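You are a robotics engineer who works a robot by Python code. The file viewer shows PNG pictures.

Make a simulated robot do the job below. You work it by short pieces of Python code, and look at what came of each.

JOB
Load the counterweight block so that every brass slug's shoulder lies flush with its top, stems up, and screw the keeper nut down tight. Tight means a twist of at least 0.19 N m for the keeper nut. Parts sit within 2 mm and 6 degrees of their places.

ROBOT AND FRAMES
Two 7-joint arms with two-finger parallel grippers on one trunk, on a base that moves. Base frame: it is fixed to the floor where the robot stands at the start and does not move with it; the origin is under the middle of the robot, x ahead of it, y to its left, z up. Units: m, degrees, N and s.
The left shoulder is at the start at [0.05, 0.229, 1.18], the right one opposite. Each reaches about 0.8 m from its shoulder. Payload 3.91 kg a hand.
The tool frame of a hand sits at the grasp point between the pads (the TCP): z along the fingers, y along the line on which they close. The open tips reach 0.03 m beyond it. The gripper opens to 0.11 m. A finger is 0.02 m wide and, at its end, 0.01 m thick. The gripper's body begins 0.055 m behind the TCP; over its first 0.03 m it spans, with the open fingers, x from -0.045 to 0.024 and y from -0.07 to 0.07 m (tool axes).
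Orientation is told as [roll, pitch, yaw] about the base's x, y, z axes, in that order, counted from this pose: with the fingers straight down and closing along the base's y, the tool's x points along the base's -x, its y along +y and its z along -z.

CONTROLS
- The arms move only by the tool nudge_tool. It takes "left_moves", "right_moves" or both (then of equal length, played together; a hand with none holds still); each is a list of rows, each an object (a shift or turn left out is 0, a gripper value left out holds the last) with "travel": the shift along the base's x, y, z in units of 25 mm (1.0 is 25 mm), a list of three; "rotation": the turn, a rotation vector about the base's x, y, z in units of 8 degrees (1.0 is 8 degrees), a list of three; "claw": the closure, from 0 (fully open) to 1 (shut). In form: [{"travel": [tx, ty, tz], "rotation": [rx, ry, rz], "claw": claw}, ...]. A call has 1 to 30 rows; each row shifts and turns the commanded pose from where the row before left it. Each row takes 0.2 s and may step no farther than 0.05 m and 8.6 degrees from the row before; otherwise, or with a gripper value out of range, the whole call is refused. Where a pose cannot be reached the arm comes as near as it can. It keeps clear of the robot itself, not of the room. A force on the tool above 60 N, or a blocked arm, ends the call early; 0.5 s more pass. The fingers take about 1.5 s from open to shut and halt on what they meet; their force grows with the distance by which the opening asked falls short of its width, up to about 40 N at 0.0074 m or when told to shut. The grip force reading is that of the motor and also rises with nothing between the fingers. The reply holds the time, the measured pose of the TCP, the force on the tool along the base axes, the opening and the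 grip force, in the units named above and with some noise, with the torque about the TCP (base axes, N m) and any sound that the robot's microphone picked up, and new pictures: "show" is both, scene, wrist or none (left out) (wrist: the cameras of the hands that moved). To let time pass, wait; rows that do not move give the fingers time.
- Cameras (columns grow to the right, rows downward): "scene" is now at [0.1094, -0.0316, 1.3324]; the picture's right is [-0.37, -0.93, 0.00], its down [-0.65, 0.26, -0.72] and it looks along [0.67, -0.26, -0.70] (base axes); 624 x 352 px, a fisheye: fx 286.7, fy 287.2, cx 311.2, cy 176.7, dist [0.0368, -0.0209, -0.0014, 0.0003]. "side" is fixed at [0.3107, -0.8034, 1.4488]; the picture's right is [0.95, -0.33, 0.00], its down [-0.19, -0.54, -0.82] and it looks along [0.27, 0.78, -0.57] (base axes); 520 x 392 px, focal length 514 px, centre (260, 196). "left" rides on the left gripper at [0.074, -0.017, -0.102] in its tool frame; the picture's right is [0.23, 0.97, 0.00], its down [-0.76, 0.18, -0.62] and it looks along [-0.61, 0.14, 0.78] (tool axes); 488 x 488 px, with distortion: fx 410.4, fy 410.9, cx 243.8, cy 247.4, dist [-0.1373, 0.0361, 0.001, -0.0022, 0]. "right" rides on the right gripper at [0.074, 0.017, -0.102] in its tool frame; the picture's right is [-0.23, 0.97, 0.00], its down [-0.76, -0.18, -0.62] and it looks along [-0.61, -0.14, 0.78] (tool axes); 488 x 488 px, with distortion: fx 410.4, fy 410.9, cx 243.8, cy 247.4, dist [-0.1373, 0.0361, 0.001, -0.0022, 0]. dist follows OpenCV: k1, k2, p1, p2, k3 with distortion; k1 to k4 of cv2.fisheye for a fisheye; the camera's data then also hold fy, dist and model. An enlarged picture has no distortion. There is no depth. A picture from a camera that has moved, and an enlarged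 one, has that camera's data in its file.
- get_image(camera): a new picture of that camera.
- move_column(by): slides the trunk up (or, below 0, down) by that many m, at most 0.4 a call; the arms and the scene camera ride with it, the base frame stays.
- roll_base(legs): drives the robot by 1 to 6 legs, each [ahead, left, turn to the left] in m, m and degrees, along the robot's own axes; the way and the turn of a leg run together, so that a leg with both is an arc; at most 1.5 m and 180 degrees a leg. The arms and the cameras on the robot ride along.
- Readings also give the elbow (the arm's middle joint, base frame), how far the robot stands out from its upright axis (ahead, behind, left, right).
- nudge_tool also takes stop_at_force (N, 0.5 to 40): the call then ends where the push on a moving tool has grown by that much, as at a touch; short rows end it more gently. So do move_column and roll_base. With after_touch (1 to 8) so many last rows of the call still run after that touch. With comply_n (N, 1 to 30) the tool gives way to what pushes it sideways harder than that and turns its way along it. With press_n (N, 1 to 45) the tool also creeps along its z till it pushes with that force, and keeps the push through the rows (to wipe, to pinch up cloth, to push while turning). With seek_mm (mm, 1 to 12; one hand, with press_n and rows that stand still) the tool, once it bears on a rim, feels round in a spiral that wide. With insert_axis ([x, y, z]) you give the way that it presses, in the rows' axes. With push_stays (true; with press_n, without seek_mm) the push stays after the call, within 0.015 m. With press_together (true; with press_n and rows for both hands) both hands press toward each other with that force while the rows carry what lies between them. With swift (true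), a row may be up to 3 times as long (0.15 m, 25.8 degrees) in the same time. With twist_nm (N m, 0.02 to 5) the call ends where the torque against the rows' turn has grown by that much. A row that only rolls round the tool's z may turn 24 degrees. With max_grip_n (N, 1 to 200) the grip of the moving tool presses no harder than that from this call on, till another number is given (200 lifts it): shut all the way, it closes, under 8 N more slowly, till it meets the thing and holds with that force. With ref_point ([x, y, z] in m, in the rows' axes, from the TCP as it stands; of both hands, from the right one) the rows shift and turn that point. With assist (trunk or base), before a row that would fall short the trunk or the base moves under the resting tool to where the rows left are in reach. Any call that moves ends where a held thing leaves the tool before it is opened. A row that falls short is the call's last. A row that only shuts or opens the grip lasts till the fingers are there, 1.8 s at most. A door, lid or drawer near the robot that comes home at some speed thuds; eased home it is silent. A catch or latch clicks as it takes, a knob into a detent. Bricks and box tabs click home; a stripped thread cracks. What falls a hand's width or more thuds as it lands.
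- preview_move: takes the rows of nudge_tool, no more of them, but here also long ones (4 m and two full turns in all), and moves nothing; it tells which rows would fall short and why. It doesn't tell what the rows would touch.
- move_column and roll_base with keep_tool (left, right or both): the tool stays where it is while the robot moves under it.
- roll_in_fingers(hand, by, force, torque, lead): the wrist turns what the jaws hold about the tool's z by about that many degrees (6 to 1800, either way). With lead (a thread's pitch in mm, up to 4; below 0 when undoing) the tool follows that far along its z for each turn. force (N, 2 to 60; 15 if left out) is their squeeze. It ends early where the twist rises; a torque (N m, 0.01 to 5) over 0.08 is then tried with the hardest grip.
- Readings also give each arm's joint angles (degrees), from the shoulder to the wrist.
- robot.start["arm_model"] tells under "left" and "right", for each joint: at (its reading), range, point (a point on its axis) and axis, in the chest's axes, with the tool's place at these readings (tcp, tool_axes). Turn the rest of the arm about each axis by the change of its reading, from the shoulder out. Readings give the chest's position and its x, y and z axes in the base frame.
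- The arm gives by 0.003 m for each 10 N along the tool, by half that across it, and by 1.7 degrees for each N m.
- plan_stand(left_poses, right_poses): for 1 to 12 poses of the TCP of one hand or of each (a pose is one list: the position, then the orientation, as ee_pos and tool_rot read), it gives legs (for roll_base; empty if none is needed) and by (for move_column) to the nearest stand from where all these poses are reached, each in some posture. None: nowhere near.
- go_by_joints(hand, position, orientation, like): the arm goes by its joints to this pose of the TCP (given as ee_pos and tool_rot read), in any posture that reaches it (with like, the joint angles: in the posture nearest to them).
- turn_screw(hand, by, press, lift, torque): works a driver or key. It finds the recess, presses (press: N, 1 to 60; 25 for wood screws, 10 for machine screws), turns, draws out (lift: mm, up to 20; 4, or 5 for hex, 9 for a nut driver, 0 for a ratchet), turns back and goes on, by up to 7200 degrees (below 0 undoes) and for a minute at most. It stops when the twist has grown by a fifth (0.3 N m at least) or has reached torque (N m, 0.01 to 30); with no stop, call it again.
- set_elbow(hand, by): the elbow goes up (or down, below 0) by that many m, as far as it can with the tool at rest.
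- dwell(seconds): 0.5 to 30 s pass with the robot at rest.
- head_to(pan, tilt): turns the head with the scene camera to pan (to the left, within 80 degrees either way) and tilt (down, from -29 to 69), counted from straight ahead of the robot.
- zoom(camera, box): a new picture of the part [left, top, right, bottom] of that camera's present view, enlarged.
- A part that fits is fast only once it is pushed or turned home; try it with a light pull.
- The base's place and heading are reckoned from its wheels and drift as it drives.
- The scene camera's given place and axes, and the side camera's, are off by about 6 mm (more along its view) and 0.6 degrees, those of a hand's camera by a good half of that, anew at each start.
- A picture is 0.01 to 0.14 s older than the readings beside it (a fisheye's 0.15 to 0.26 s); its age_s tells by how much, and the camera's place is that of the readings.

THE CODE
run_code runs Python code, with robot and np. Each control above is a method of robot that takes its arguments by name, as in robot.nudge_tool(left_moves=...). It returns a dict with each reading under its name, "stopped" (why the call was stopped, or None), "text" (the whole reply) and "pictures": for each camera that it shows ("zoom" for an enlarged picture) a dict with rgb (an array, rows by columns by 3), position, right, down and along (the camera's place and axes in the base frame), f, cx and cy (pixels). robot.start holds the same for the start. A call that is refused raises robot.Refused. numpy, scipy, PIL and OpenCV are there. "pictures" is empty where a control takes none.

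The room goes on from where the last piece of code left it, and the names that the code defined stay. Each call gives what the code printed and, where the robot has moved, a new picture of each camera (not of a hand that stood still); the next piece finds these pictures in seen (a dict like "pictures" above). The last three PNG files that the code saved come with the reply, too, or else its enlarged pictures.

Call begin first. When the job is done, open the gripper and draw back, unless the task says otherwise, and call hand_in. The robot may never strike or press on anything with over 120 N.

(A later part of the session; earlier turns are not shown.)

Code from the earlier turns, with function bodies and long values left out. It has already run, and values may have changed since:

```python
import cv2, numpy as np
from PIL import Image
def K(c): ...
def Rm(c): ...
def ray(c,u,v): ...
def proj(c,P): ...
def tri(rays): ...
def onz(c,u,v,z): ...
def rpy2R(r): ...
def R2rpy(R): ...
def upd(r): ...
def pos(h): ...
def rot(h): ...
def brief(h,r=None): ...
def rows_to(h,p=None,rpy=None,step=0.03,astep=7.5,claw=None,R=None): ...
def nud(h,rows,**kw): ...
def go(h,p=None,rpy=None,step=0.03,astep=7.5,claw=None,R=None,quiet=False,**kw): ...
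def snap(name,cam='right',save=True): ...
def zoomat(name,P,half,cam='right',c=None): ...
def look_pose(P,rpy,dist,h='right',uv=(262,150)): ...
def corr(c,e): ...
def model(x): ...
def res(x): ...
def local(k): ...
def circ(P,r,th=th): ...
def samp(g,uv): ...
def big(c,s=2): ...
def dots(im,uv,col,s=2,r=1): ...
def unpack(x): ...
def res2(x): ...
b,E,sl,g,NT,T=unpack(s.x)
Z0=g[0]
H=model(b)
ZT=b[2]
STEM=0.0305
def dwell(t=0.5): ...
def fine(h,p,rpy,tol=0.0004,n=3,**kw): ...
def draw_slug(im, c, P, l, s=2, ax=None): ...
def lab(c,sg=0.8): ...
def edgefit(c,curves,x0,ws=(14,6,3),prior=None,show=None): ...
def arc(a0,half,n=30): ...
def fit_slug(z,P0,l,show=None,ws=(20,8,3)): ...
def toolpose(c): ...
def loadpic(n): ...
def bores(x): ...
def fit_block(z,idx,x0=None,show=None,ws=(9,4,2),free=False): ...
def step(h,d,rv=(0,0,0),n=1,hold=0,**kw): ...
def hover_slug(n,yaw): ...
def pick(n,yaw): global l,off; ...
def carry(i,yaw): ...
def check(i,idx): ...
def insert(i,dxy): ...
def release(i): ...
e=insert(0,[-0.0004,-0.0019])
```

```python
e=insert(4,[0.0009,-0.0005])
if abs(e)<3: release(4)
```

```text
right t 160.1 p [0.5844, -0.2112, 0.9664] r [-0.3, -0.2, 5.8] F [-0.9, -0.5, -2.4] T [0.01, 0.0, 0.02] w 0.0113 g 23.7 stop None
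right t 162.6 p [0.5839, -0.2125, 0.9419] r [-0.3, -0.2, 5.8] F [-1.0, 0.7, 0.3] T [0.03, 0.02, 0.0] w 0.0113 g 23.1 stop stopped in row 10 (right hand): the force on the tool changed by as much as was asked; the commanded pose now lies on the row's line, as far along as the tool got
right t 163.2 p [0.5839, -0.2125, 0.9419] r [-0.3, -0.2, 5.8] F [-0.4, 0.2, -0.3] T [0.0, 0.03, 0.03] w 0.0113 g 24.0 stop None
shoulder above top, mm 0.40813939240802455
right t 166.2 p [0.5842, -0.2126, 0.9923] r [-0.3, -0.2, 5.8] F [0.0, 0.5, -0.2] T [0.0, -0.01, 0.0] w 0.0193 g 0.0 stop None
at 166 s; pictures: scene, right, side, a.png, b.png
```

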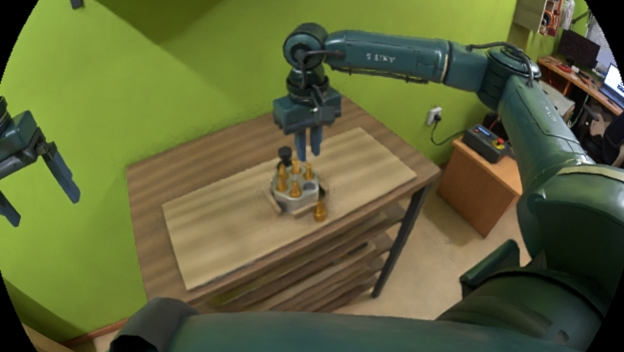

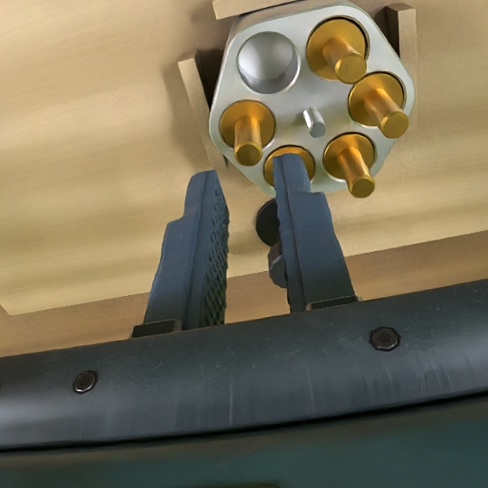

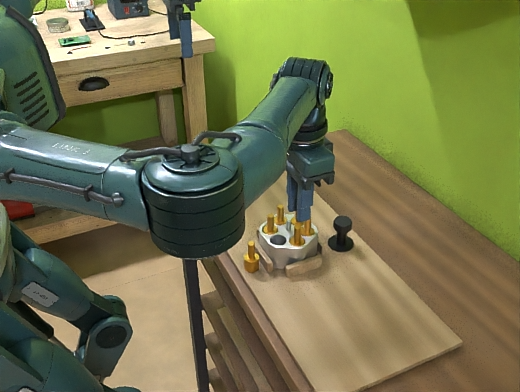

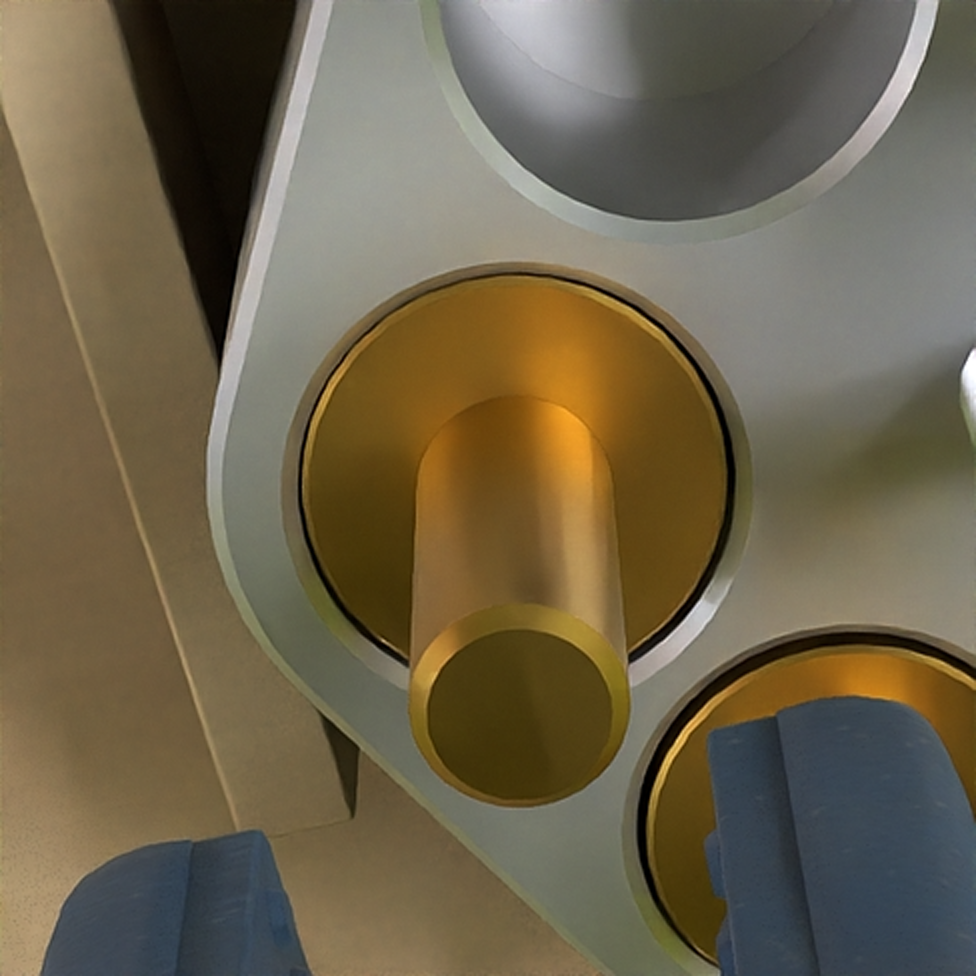

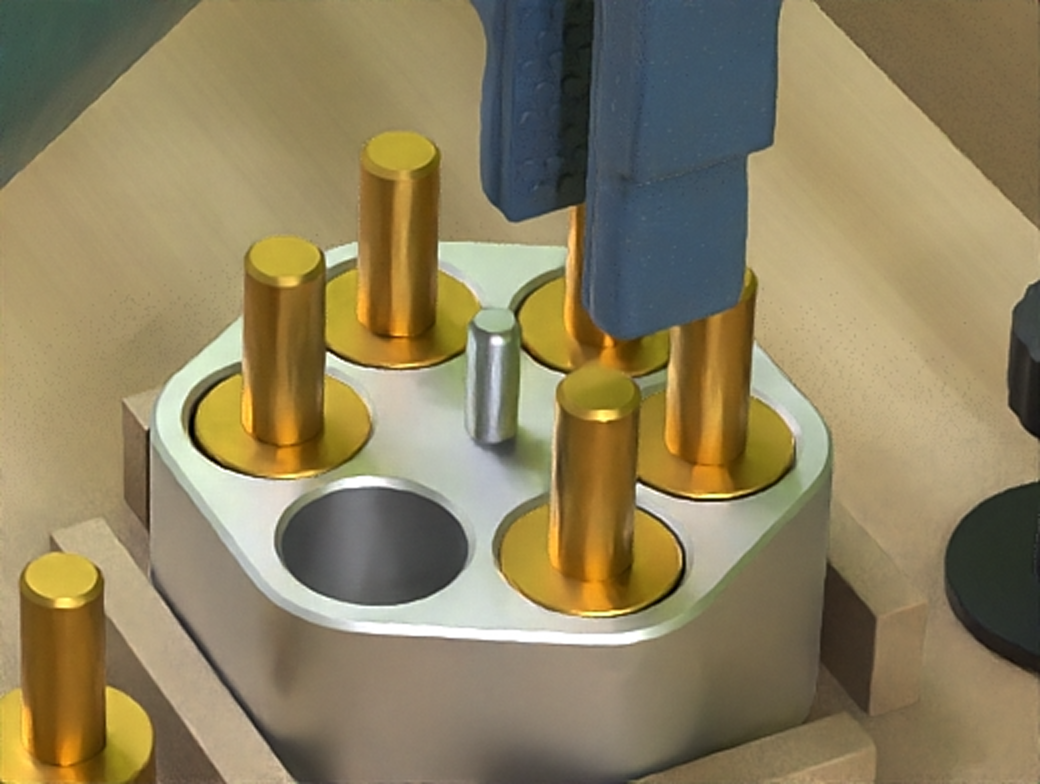

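```python
pick('B',6); carry(5,-54); d=check(5,[0,1,2])
```

```text
B fit [ 0.5102 -0.1999  0.013 ] 0.9911688955379538 d [  1.1352  -2.6158 -38.5059]
right t 171.9 p [0.5104, -0.2019, 0.9179] r [0.0, 0.0, 6.4] F [-0.5, -1.1, 0.0] T [0.02, 0.02, 0.02] w 0.0304 g 0.1 stop None
right t 173.9 p [0.5103, -0.202, 0.9178] r [0.0, 0.1, 6.4] F [0.2, -0.5, 0.0] T [0.03, 0.0, -0.01] w 0.0116 g 25.2 stop None
off [0.0007 0.0009 0.0571] 0.775183262007158
right t 175.4 p [0.5119, -0.2007, 1.007] r [0.0, 0.1, 6.4] F [-0.5, 0.5, -0.6] T [0.02, -0.02, -0.01] w 0.0116 g 25.4 stop None
right t 180.1 p [0.5567, -0.1999, 0.9672] r [0.0, -0.3, -53.9] F [-0.3, -0.1, -1.3] T [0.0, 0.01, 0.01] w 0.0116 g 25.0 stop None
[ 0.5813 -0.1819  0.9037  2.7279  0.0307  0.0133] 0.18259355871943533
slug [ 0.5566 -0.1984  0.9102] diff fit [-0.1135 -1.6721 -6.5859] diff nominal [-0.4462 -0.8685 -6.5831] by reading [-1.0476 -0.2214 -6.5874]
at 181 s; pictures: scene, right, side, a.png, b.png, c.png
```

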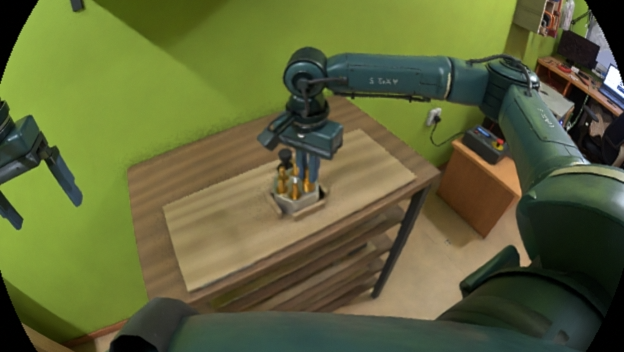

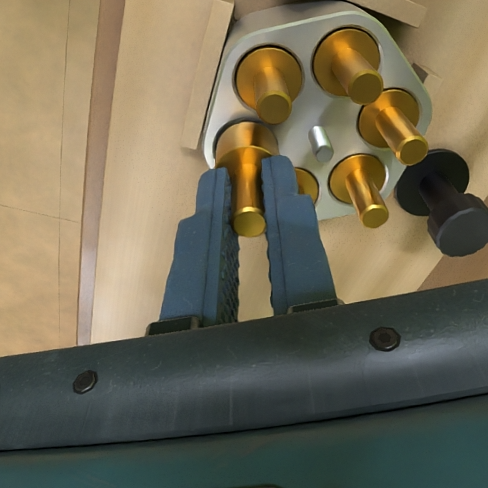

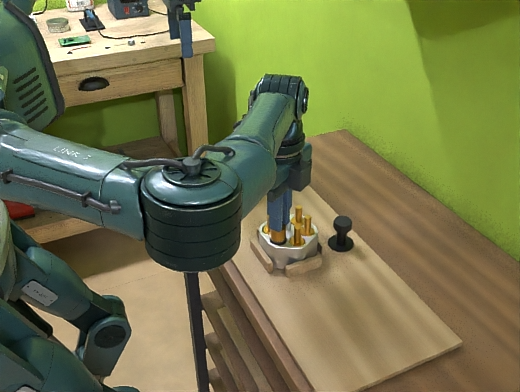

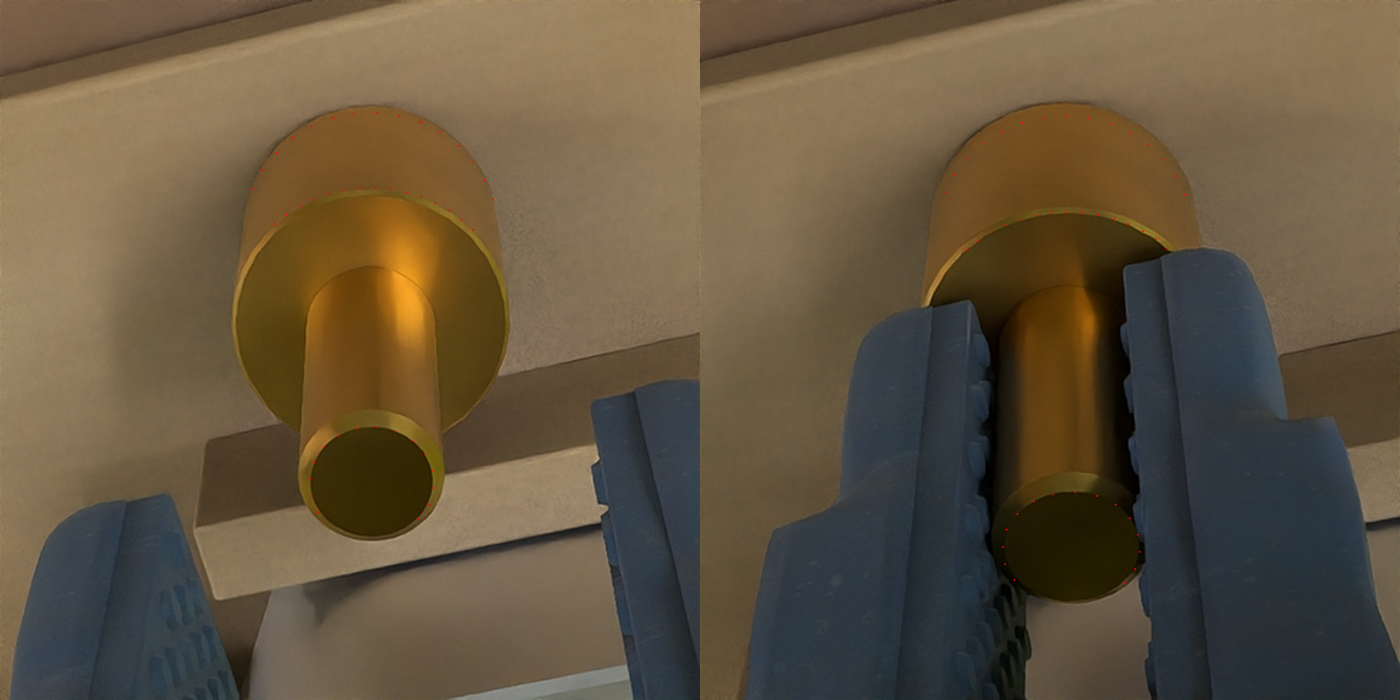

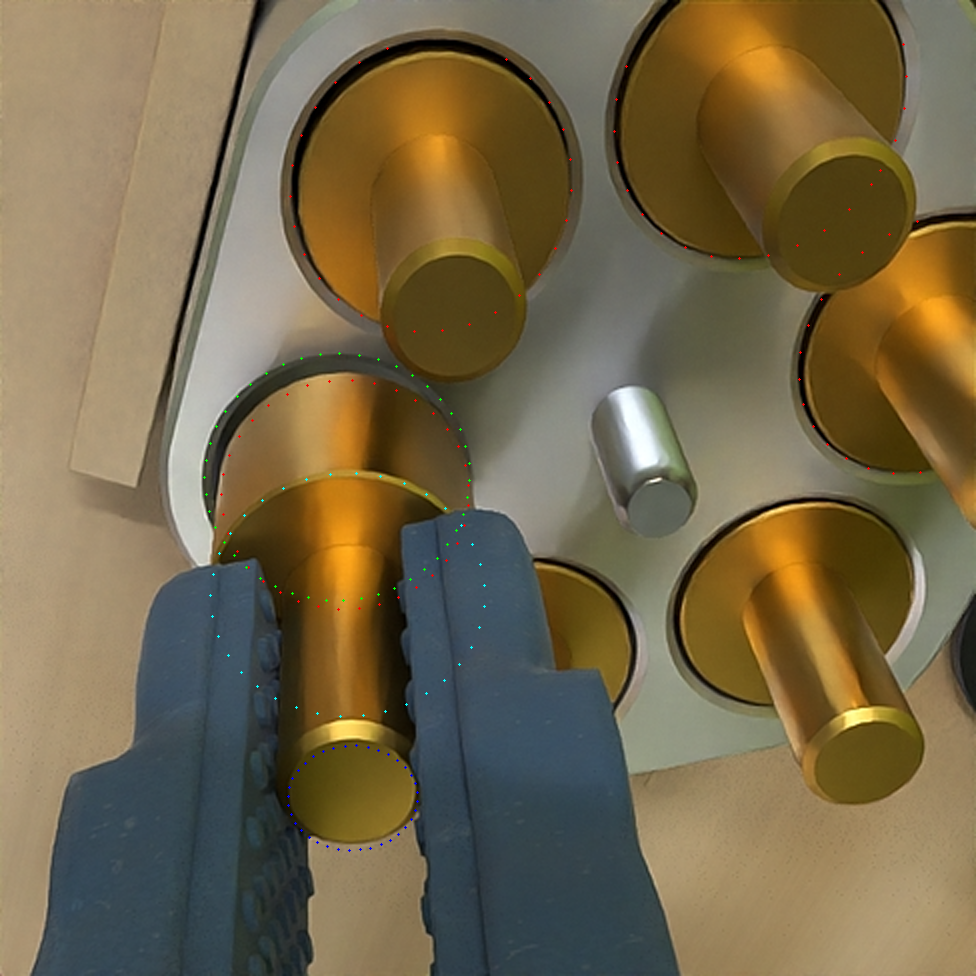

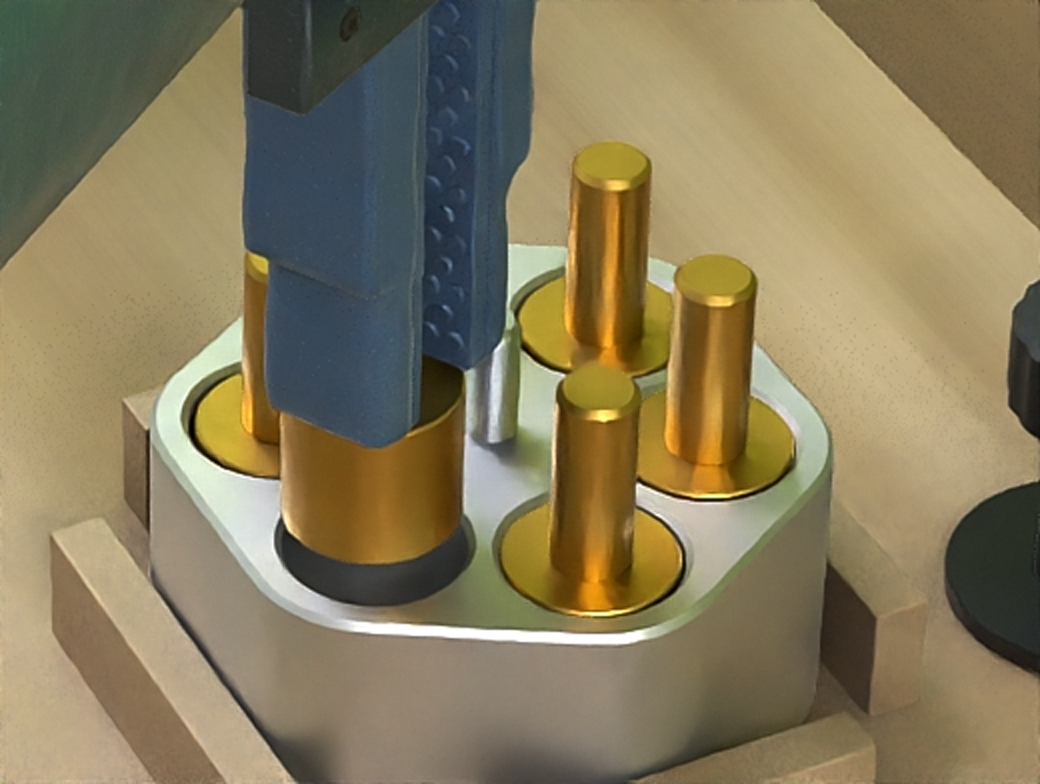

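```python
e=insert(5,[-0.0002,-0.0016])
if abs(e)<3: release(5)
```

```text
right t 182.6 p [0.5556, -0.2014, 0.9557] r [0.0, -0.3, -53.9] F [-0.6, -0.1, -0.7] T [0.02, -0.03, 0.0] w 0.0116 g 24.6 stop None
right t 184.9 p [0.5565, -0.201, 0.9397] r [0.0, -0.3, -53.9] F [-0.7, -0.5, 0.4] T [-0.02, 0.02, -0.01] w 0.0116 g 25.2 stop stopped in row 9 (right hand): the force on the tool changed by as much as was asked; the commanded pose now lies on the row's line, as far along as the tool got
right t 185.6 p [0.5565, -0.201, 0.9397] r [0.0, -0.3, -53.9] F [0.1, -0.7, 0.2] T [-0.01, 0.03, -0.02] w 0.0116 g 25.6 stop None
shoulder above top, mm 1.0899626407391283
right t 188.6 p [0.5557, -0.2003, 0.9898] r [0.0, -0.3, -53.9] F [-0.2, -0.2, 0.4] T [-0.05, 0.06, -0.03] w 0.0193 g 0.1 stop None
at 189 s; pictures: scene, right, side, a.png, b.png
```

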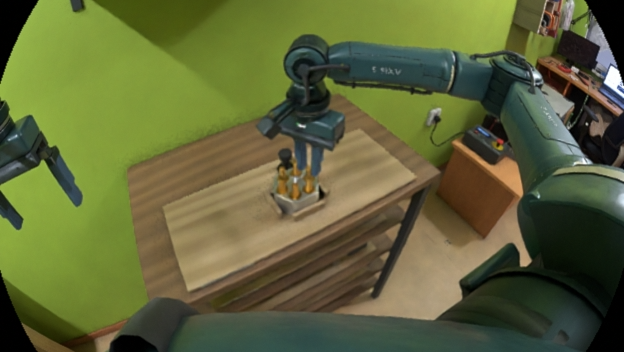

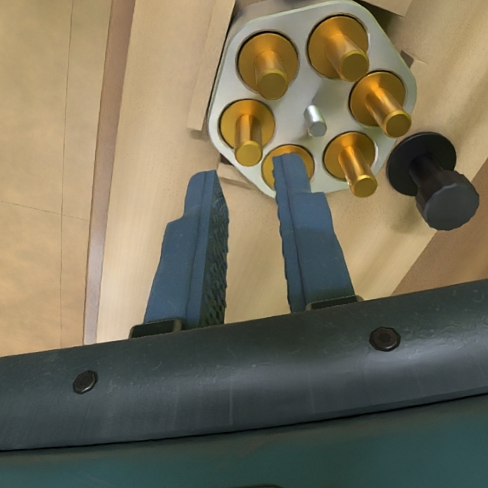

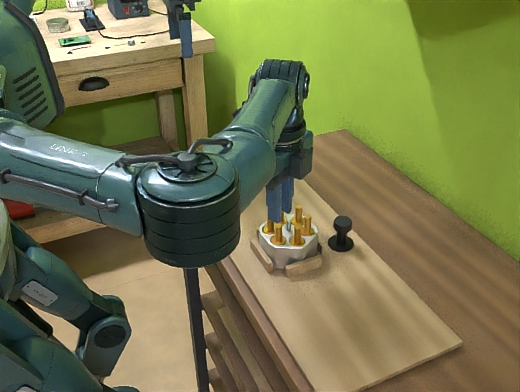

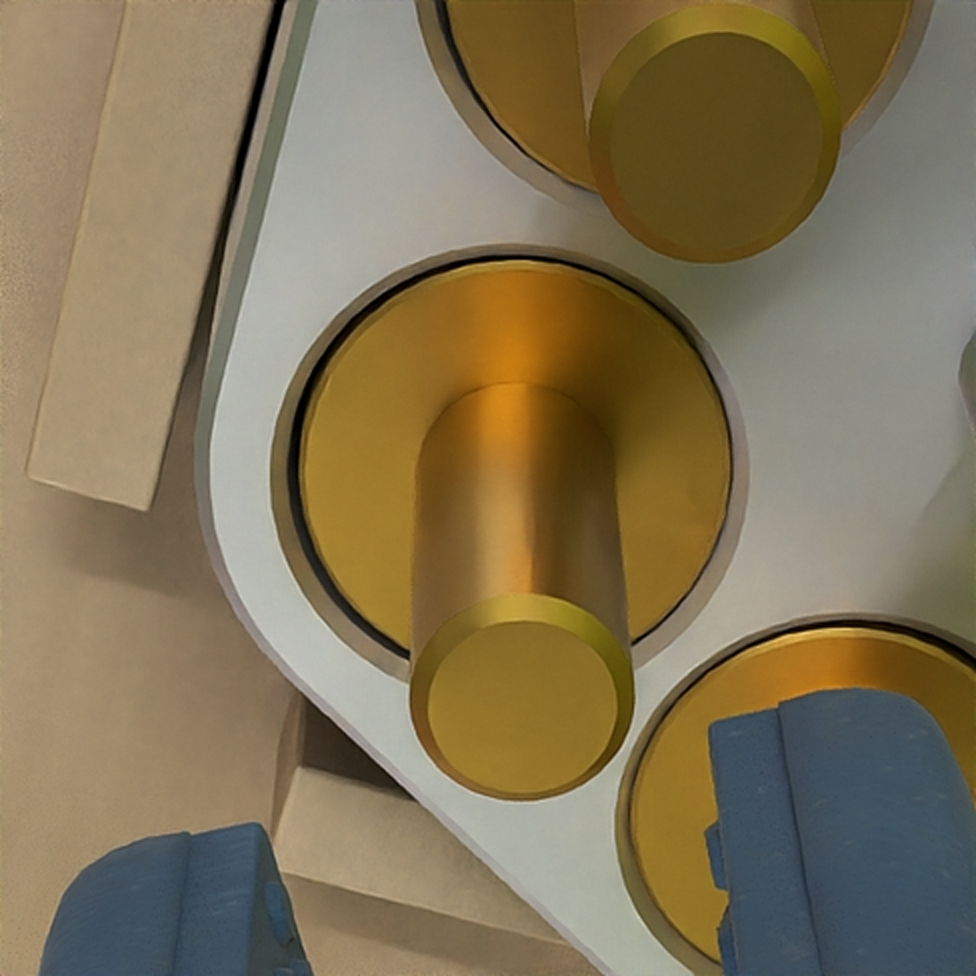

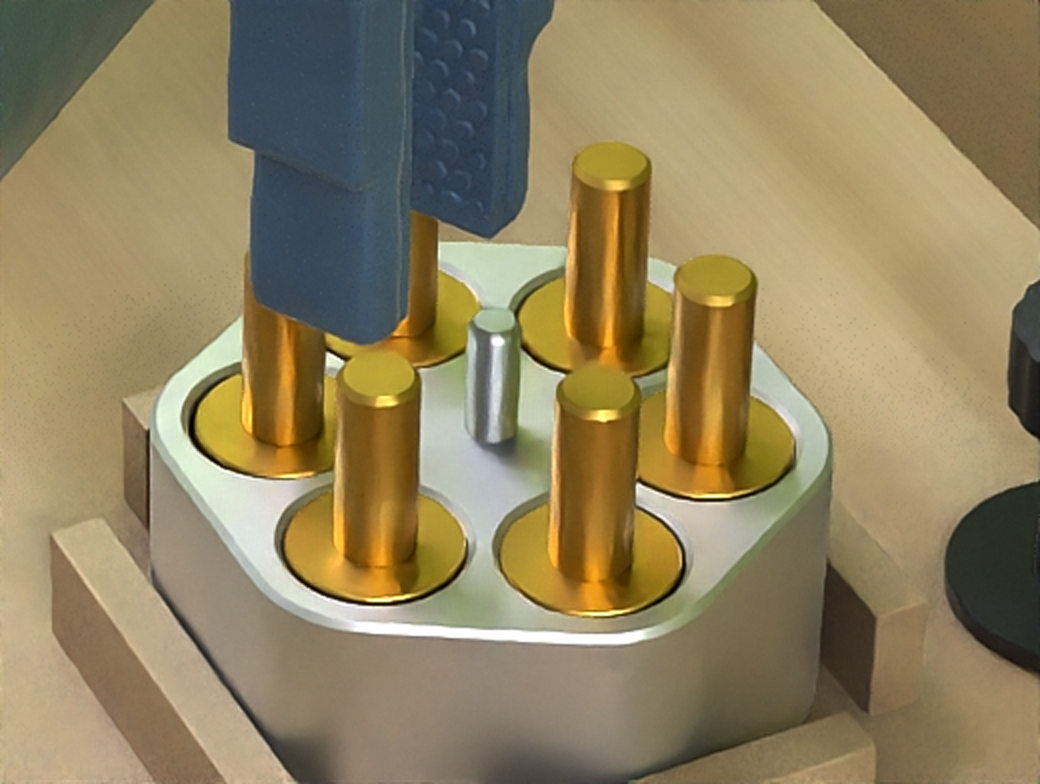

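```python
go('right',[NT[0],NT[1],0.995],[0,0,6],claw=0.55,quiet=True)
go('right',[NT[0],NT[1],NT[2]+0.045],[0,0,6],step=0.015); dwell(0.5)
z=zoomat('n1',[NT[0],NT[1],0.885],85); 
zs=zoomat('ns',[NT[0],NT[1],0.885],44,cam='side')
def gam(im,g=0.55): return (255*(im/255.)**g).astype(np.uint8)
im=gam(big(z)); cc=corr(z,E)
for hh,rr,col in ((0.0,0.022,(255,0,0)),(0.003,0.022,(255,255,0)),(0.036,0.015,(0,255,0)),(0.05,0.015,(0,255,255))):
    dots(im,proj(cc,circ([NT[0],NT[1],Z0+hh],rr))[::5],col)
Image.fromarray(im).save('a.png'); Image.fromarray(gam(big(zs))).save('b.png')
print(zs['f'],zs['cx'],zs['cy'],toolpose(z)[0])
```

```text
right t 191.6 p [0.6768, -0.1937, 0.9546] r [0.3, 0.2, 5.8] F [0.0, -0.2, 0.0] T [0.0, 0.02, -0.04] w 0.0496 g 0.1 stop None
3039.6 -236.4 -28.5 [ 0.6769 -0.1933  0.9558]
at 192 s; pictures: scene, right, side, a.png, b.png
```

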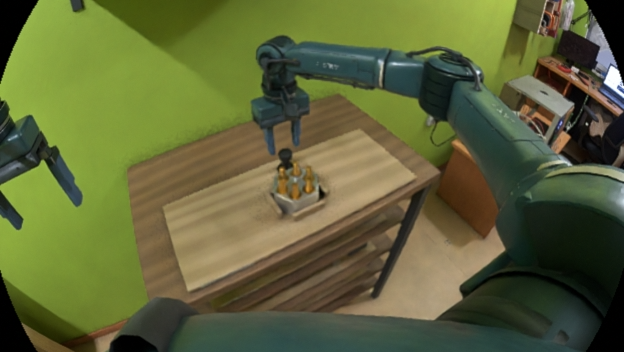

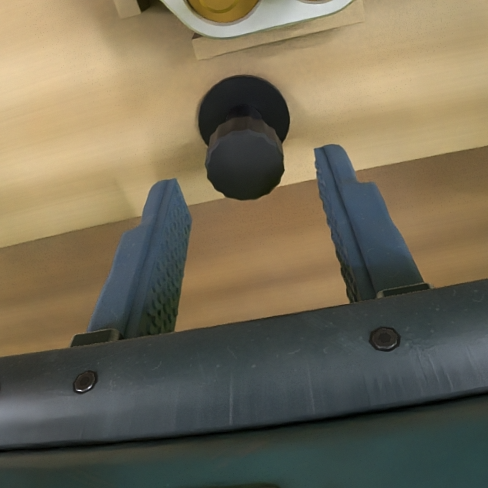

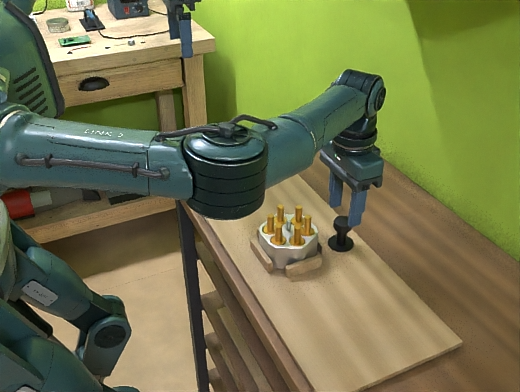

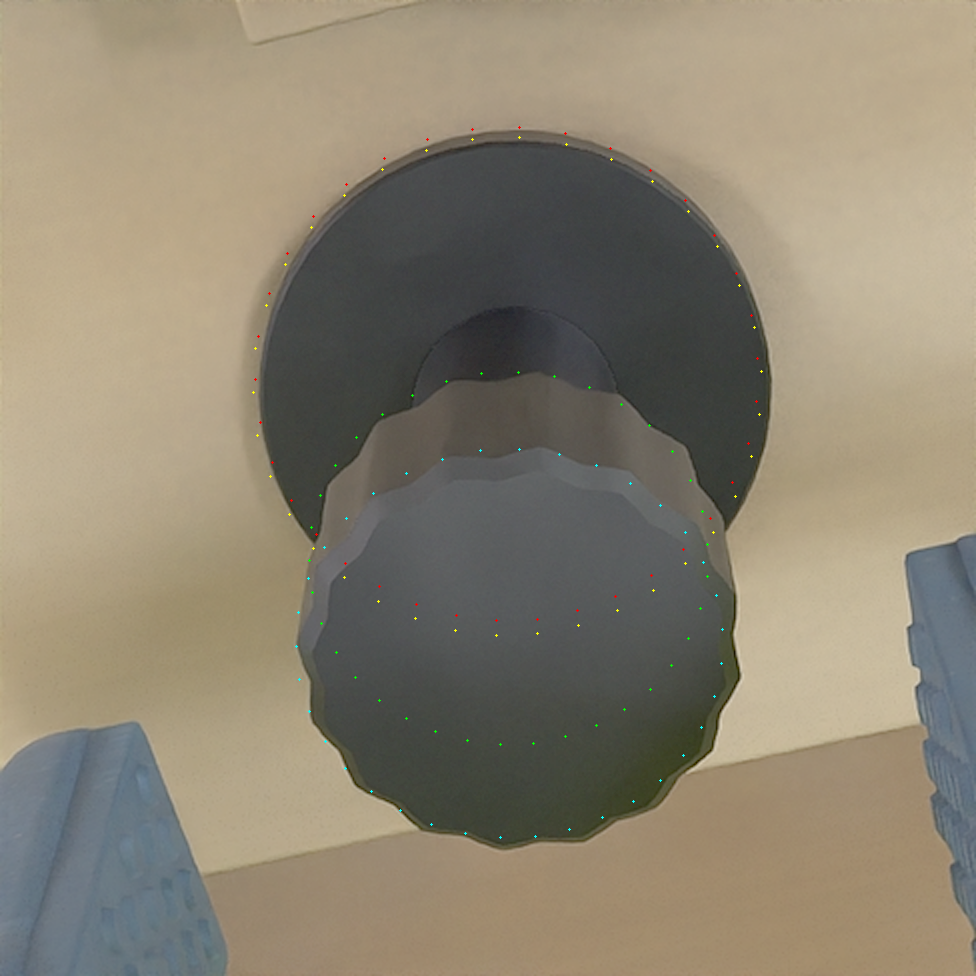

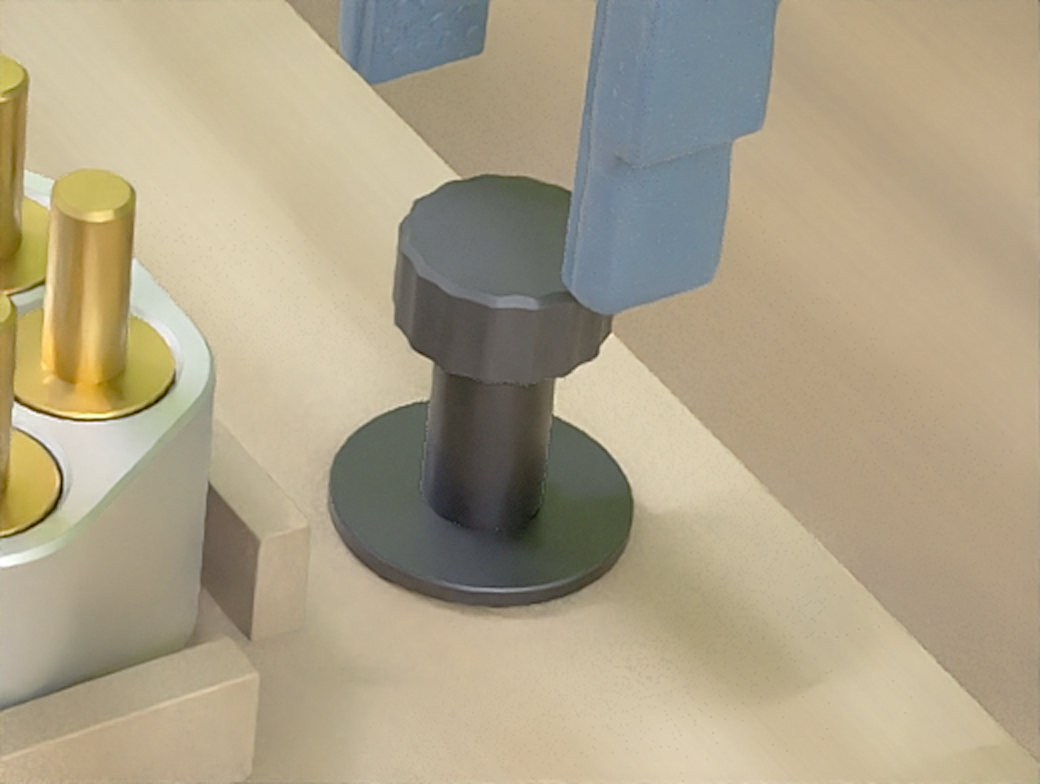

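```python
step('right',[-0.0008,-0.0013,0],rv=(-0.3,-0.2,0))
r=step('right',[0,0,-0.024],n=4,stop_at_force=5); brief('right')
nud('right',[{'claw':1.0}],max_grip_n=25); dwell(0.6); brief('right')
z=zoomat('n2',[NT[0],NT[1],0.885],90); tp,tR=toolpose(z)
zs=zoomat('ns',[NT[0],NT[1],0.885],44,cam='side')
def fit_nut(z,P0,show=None,ws=(14,6,3)):
    c=corr(z,E); d=c['position']-P0; a=np.degrees(np.arctan2(d[1],d[0]))
    def cv(x): return [circ(np.array([x[0],x[1],P0[2]+0.0005]),x[2],arc(a,85,50))]
    return edgefit(c,cv,[P0[0],P0[1],0.022],ws=ws,prior=lambda x:[(x[2]-0.022)/0.0003],show=show)
im=gam(big(z)); P0=tp+tR@np.array([0,0.001,0]); P0[2]=Z0
xs,q=fit_nut(z,P0,im); off=tR.T@(np.array([xs[0],xs[1],Z0])-tp); print(xs,q,tp,'off',off)
Image.fromarray(im).save('a.png'); Image.fromarray(gam(big(zs))).save('b.png')
```

```text
right t 193.9 p [0.677, -0.1952, 0.9311] r [-0.5, 0.2, 5.9] F [-0.5, -0.3, 0.3] T [0.0, 0.01, -0.02] w 0.0496 g 0.1 stop None
right t 195.7 p [0.6768, -0.1951, 0.9311] r [-0.4, 0.2, 5.9] F [-0.4, -0.2, 0.2] T [0.0, 0.01, 0.01] w 0.0308 g 23.0 stop None
[ 0.6762 -0.1964  0.0219] 0.3011143111934225 [ 0.6762 -0.1972  0.9317] off [-0.0001  0.0014  0.0707]
at 196 s; pictures: scene, right, side, a.png, b.png
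```

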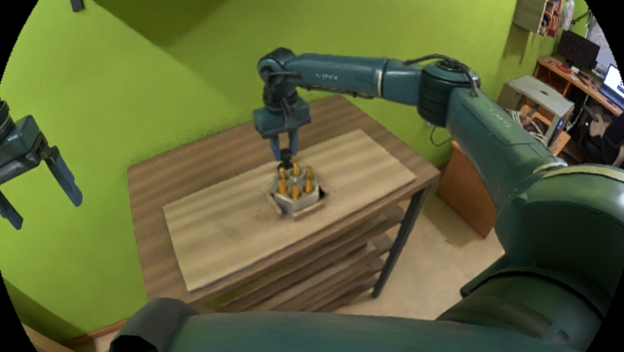

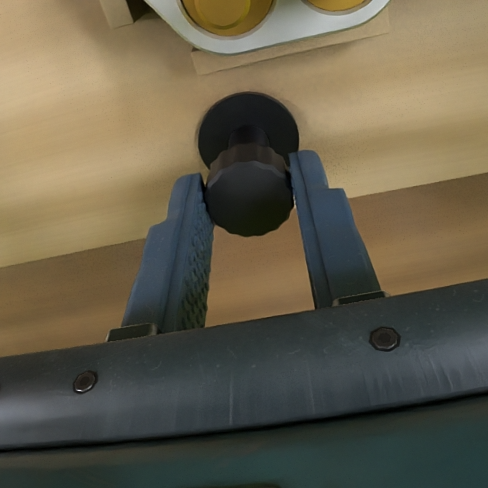

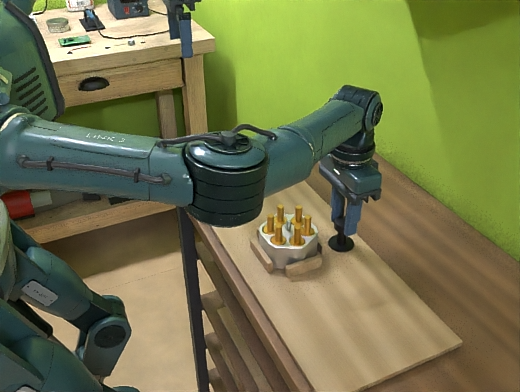

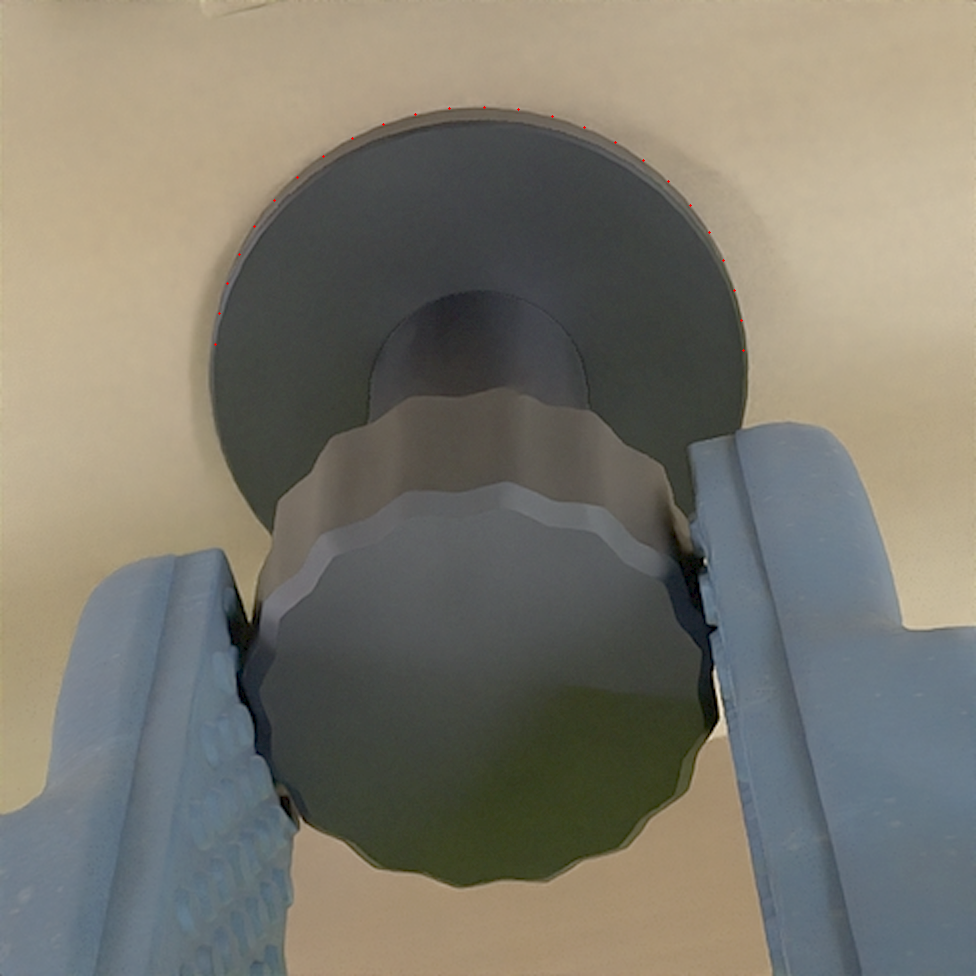

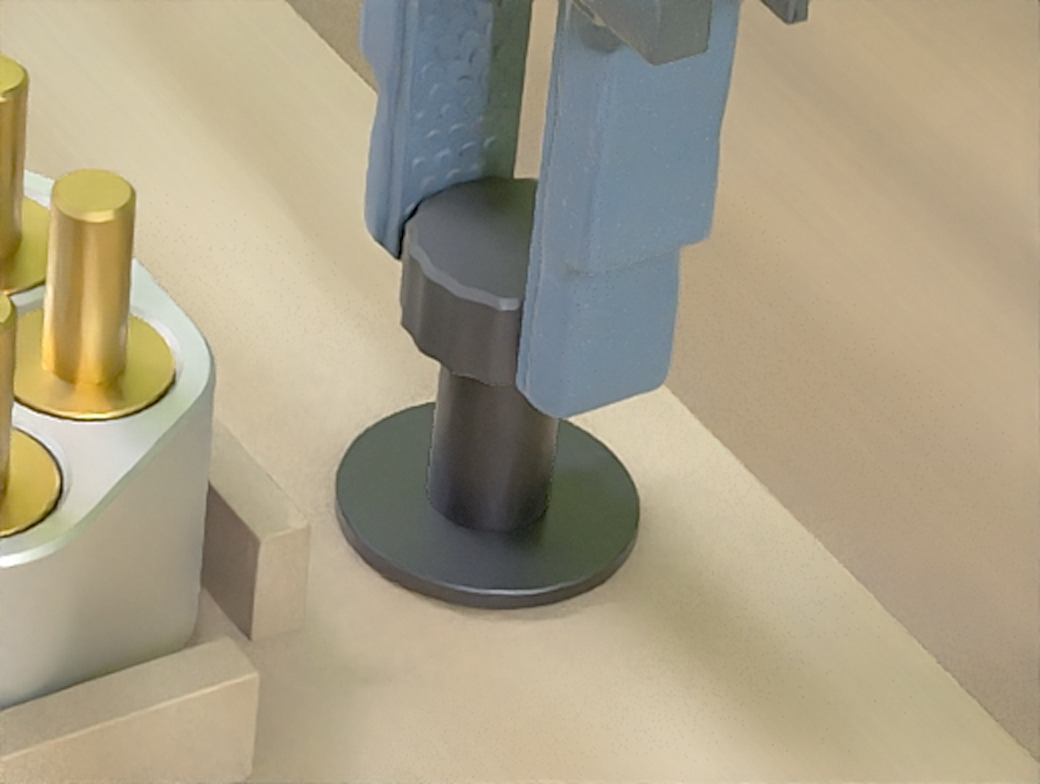

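```python
step('right',[0,0,1.02-pos('right')[2]],n=6); brief('right')
Rn=rpy2R([-0.3,0.2,6])
tgt=np.array([H[6][0],H[6][1],ZT+STEM+0.004])-Rn@off
go('right',[tgt[0],tgt[1],1.02],R=Rn,step=0.02); dwell(0.5)
go('right',tgt,R=Rn,step=0.006,stop_at_force=4); dwell(0.5)
def check_nut():
    z=zoomat('hz',H[6]+[0,0,0.015],120); im=gam(big(z),0.75); cc=corr(z,E)
    tp,tR=toolpose(z); Ps=tp+tR@off
    def cv(x): return [circ(H[i]+[x[0],x[1],0],0.014,arc(180,100,40)) for i in (0,5)]+[circ(H[1]+[x[0],x[1],0],0.014,arc(140,60,25)),circ(H[4]+[x[0],x[1],0],0.014,arc(230,60,25))]
    dots(im,proj(cc,circ(Ps+[0,0,0.0005],0.022))[::4],(255,0,0))
    for i in range(6):
        dots(im,proj(cc,circ(H[i],0.014))[::4],(0,255,0))
    Image.fromarray(im).save('a.png')
    print('nut',Ps,'diff nominal',(H[6]-Ps)*1000,'reading',(H[6]-pos('right')-rot('right')@off)*1000)
    zs=zoomat('sz',H[6]+[0,0,-0.005],45,cam='side'); Image.fromarray(gam(big(zs),0.75)).save('b.png')
    return z,zs
z,zs=check_nut()
```

```text
right t 197.4 p [0.6764, -0.1951, 1.0204] r [-0.4, 0.2, 5.9] F [0.0, -0.1, -0.9] T [0.0, -0.02, 0.0] w 0.0308 g 23.5 stop None
right t 198.8 p [0.5821, -0.1823, 1.0196] r [-0.4, 0.2, 5.9] F [-0.1, 0.2, -0.2] T [0.0, 0.05, -0.02] w 0.0308 g 23.2 stop None
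right t 200.1 p [0.5807, -0.1814, 1.0081] r [-0.5, 0.2, 5.9] F [-0.6, 0.4, -1.5] T [-0.01, -0.03, -0.03] w 0.0308 g 23.6 stop None
nut [ 0.5806 -0.1813  0.9396] diff nominal [  0.5473   0.3707 -14.8415] reading [  0.8584  -0.4166 -12.8727]
at 201 s; pictures: scene, right, side, a.png, b.png
```

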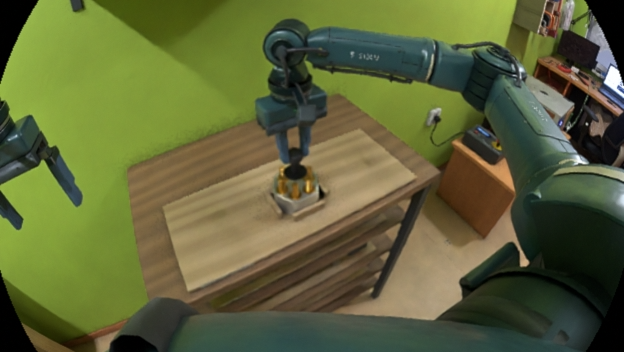

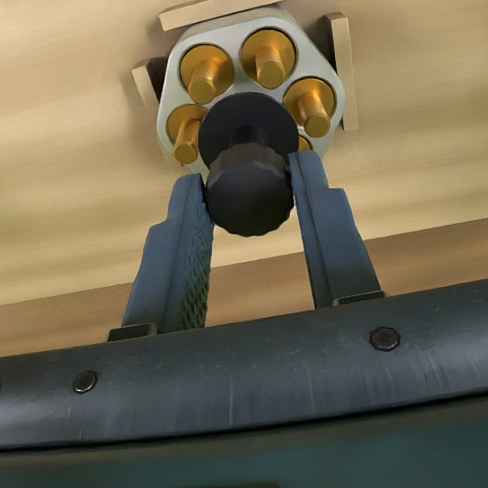

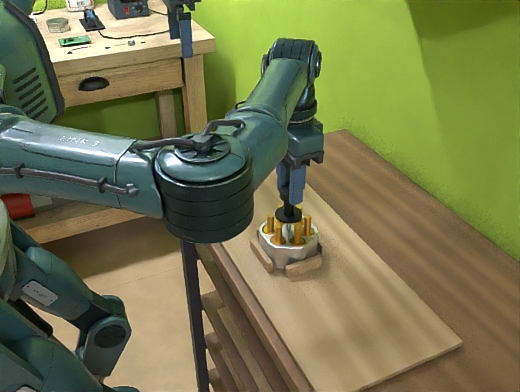

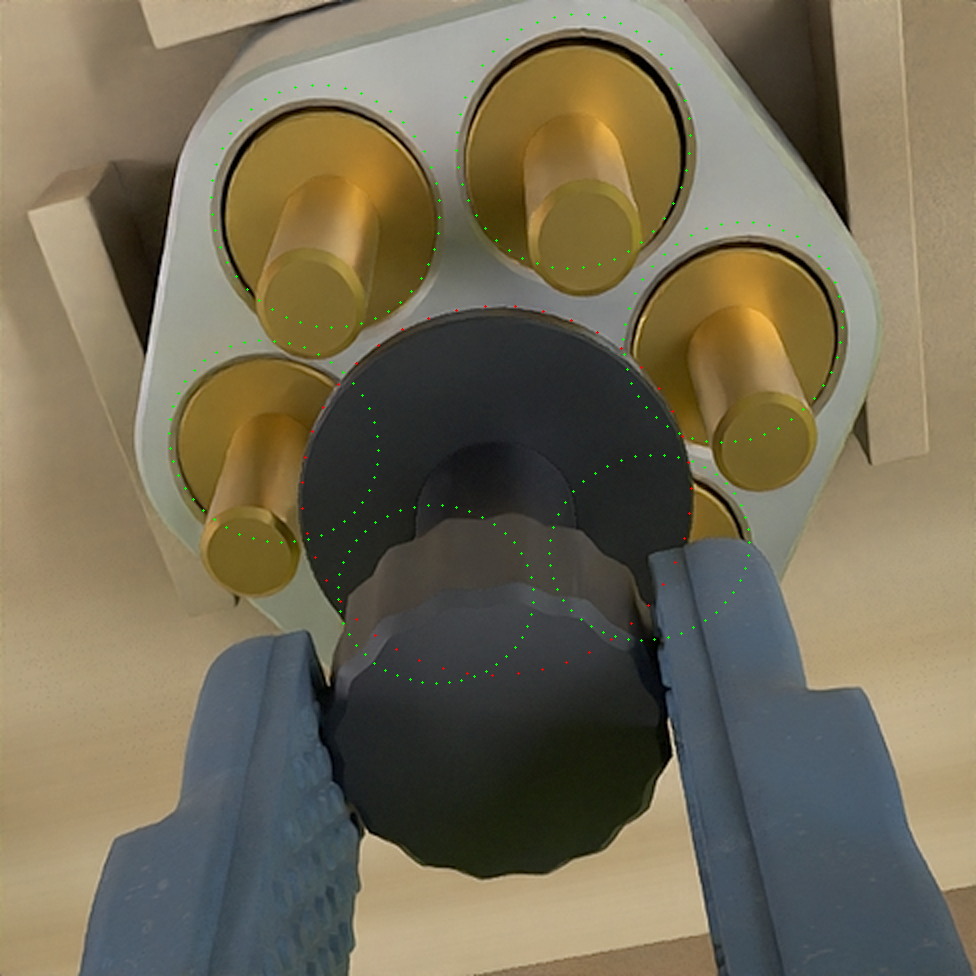

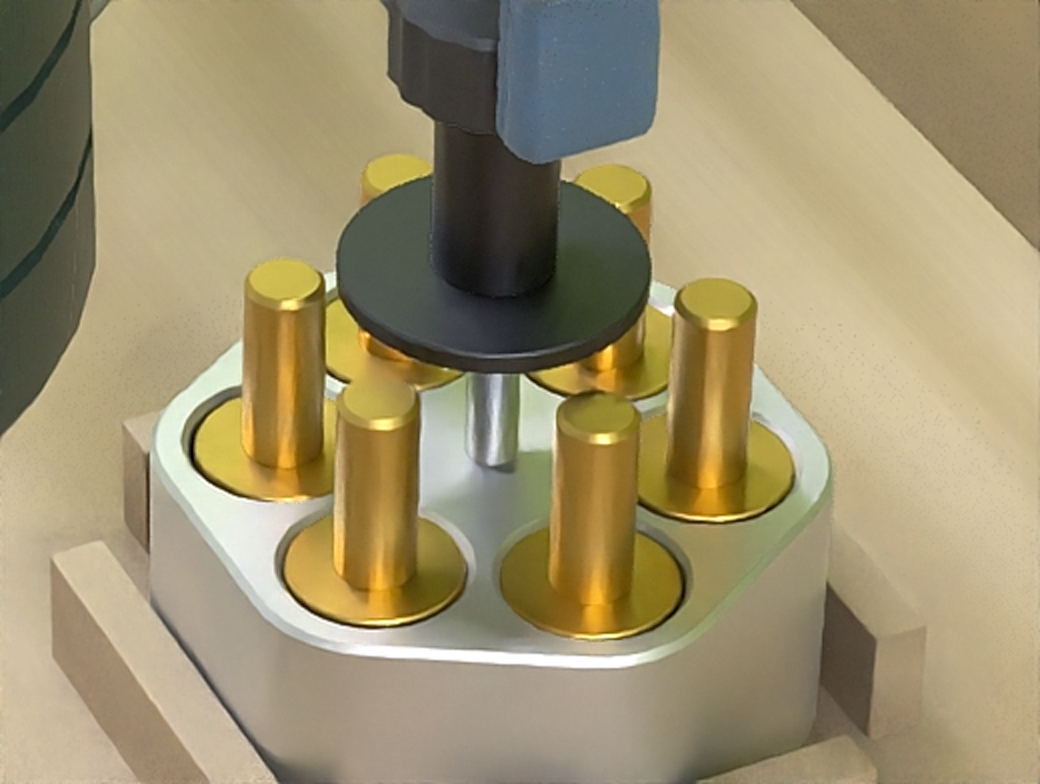

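```python
step('right',[0.0009,0.0004,0])
r=step('right',[0,0,-0.009],n=5,stop_at_force=3); dwell(0.5); brief('right')
z,zs=check_nut()
```

```text
right t 203.0 p [0.5806, -0.1828, 1.0002] r [-0.4, 0.2, 5.9] F [-0.5, 0.8, -0.6] T [-0.03, 0.04, -0.01] w 0.0308 g 23.2 stop None
nut [ 0.5815 -0.1819  0.9292] diff nominal [-0.3652  0.9905 -4.437 ] reading [ 0.8584  0.9834 -4.7727]
at 203 s; pictures: scene, right, side, a.png, b.png
```

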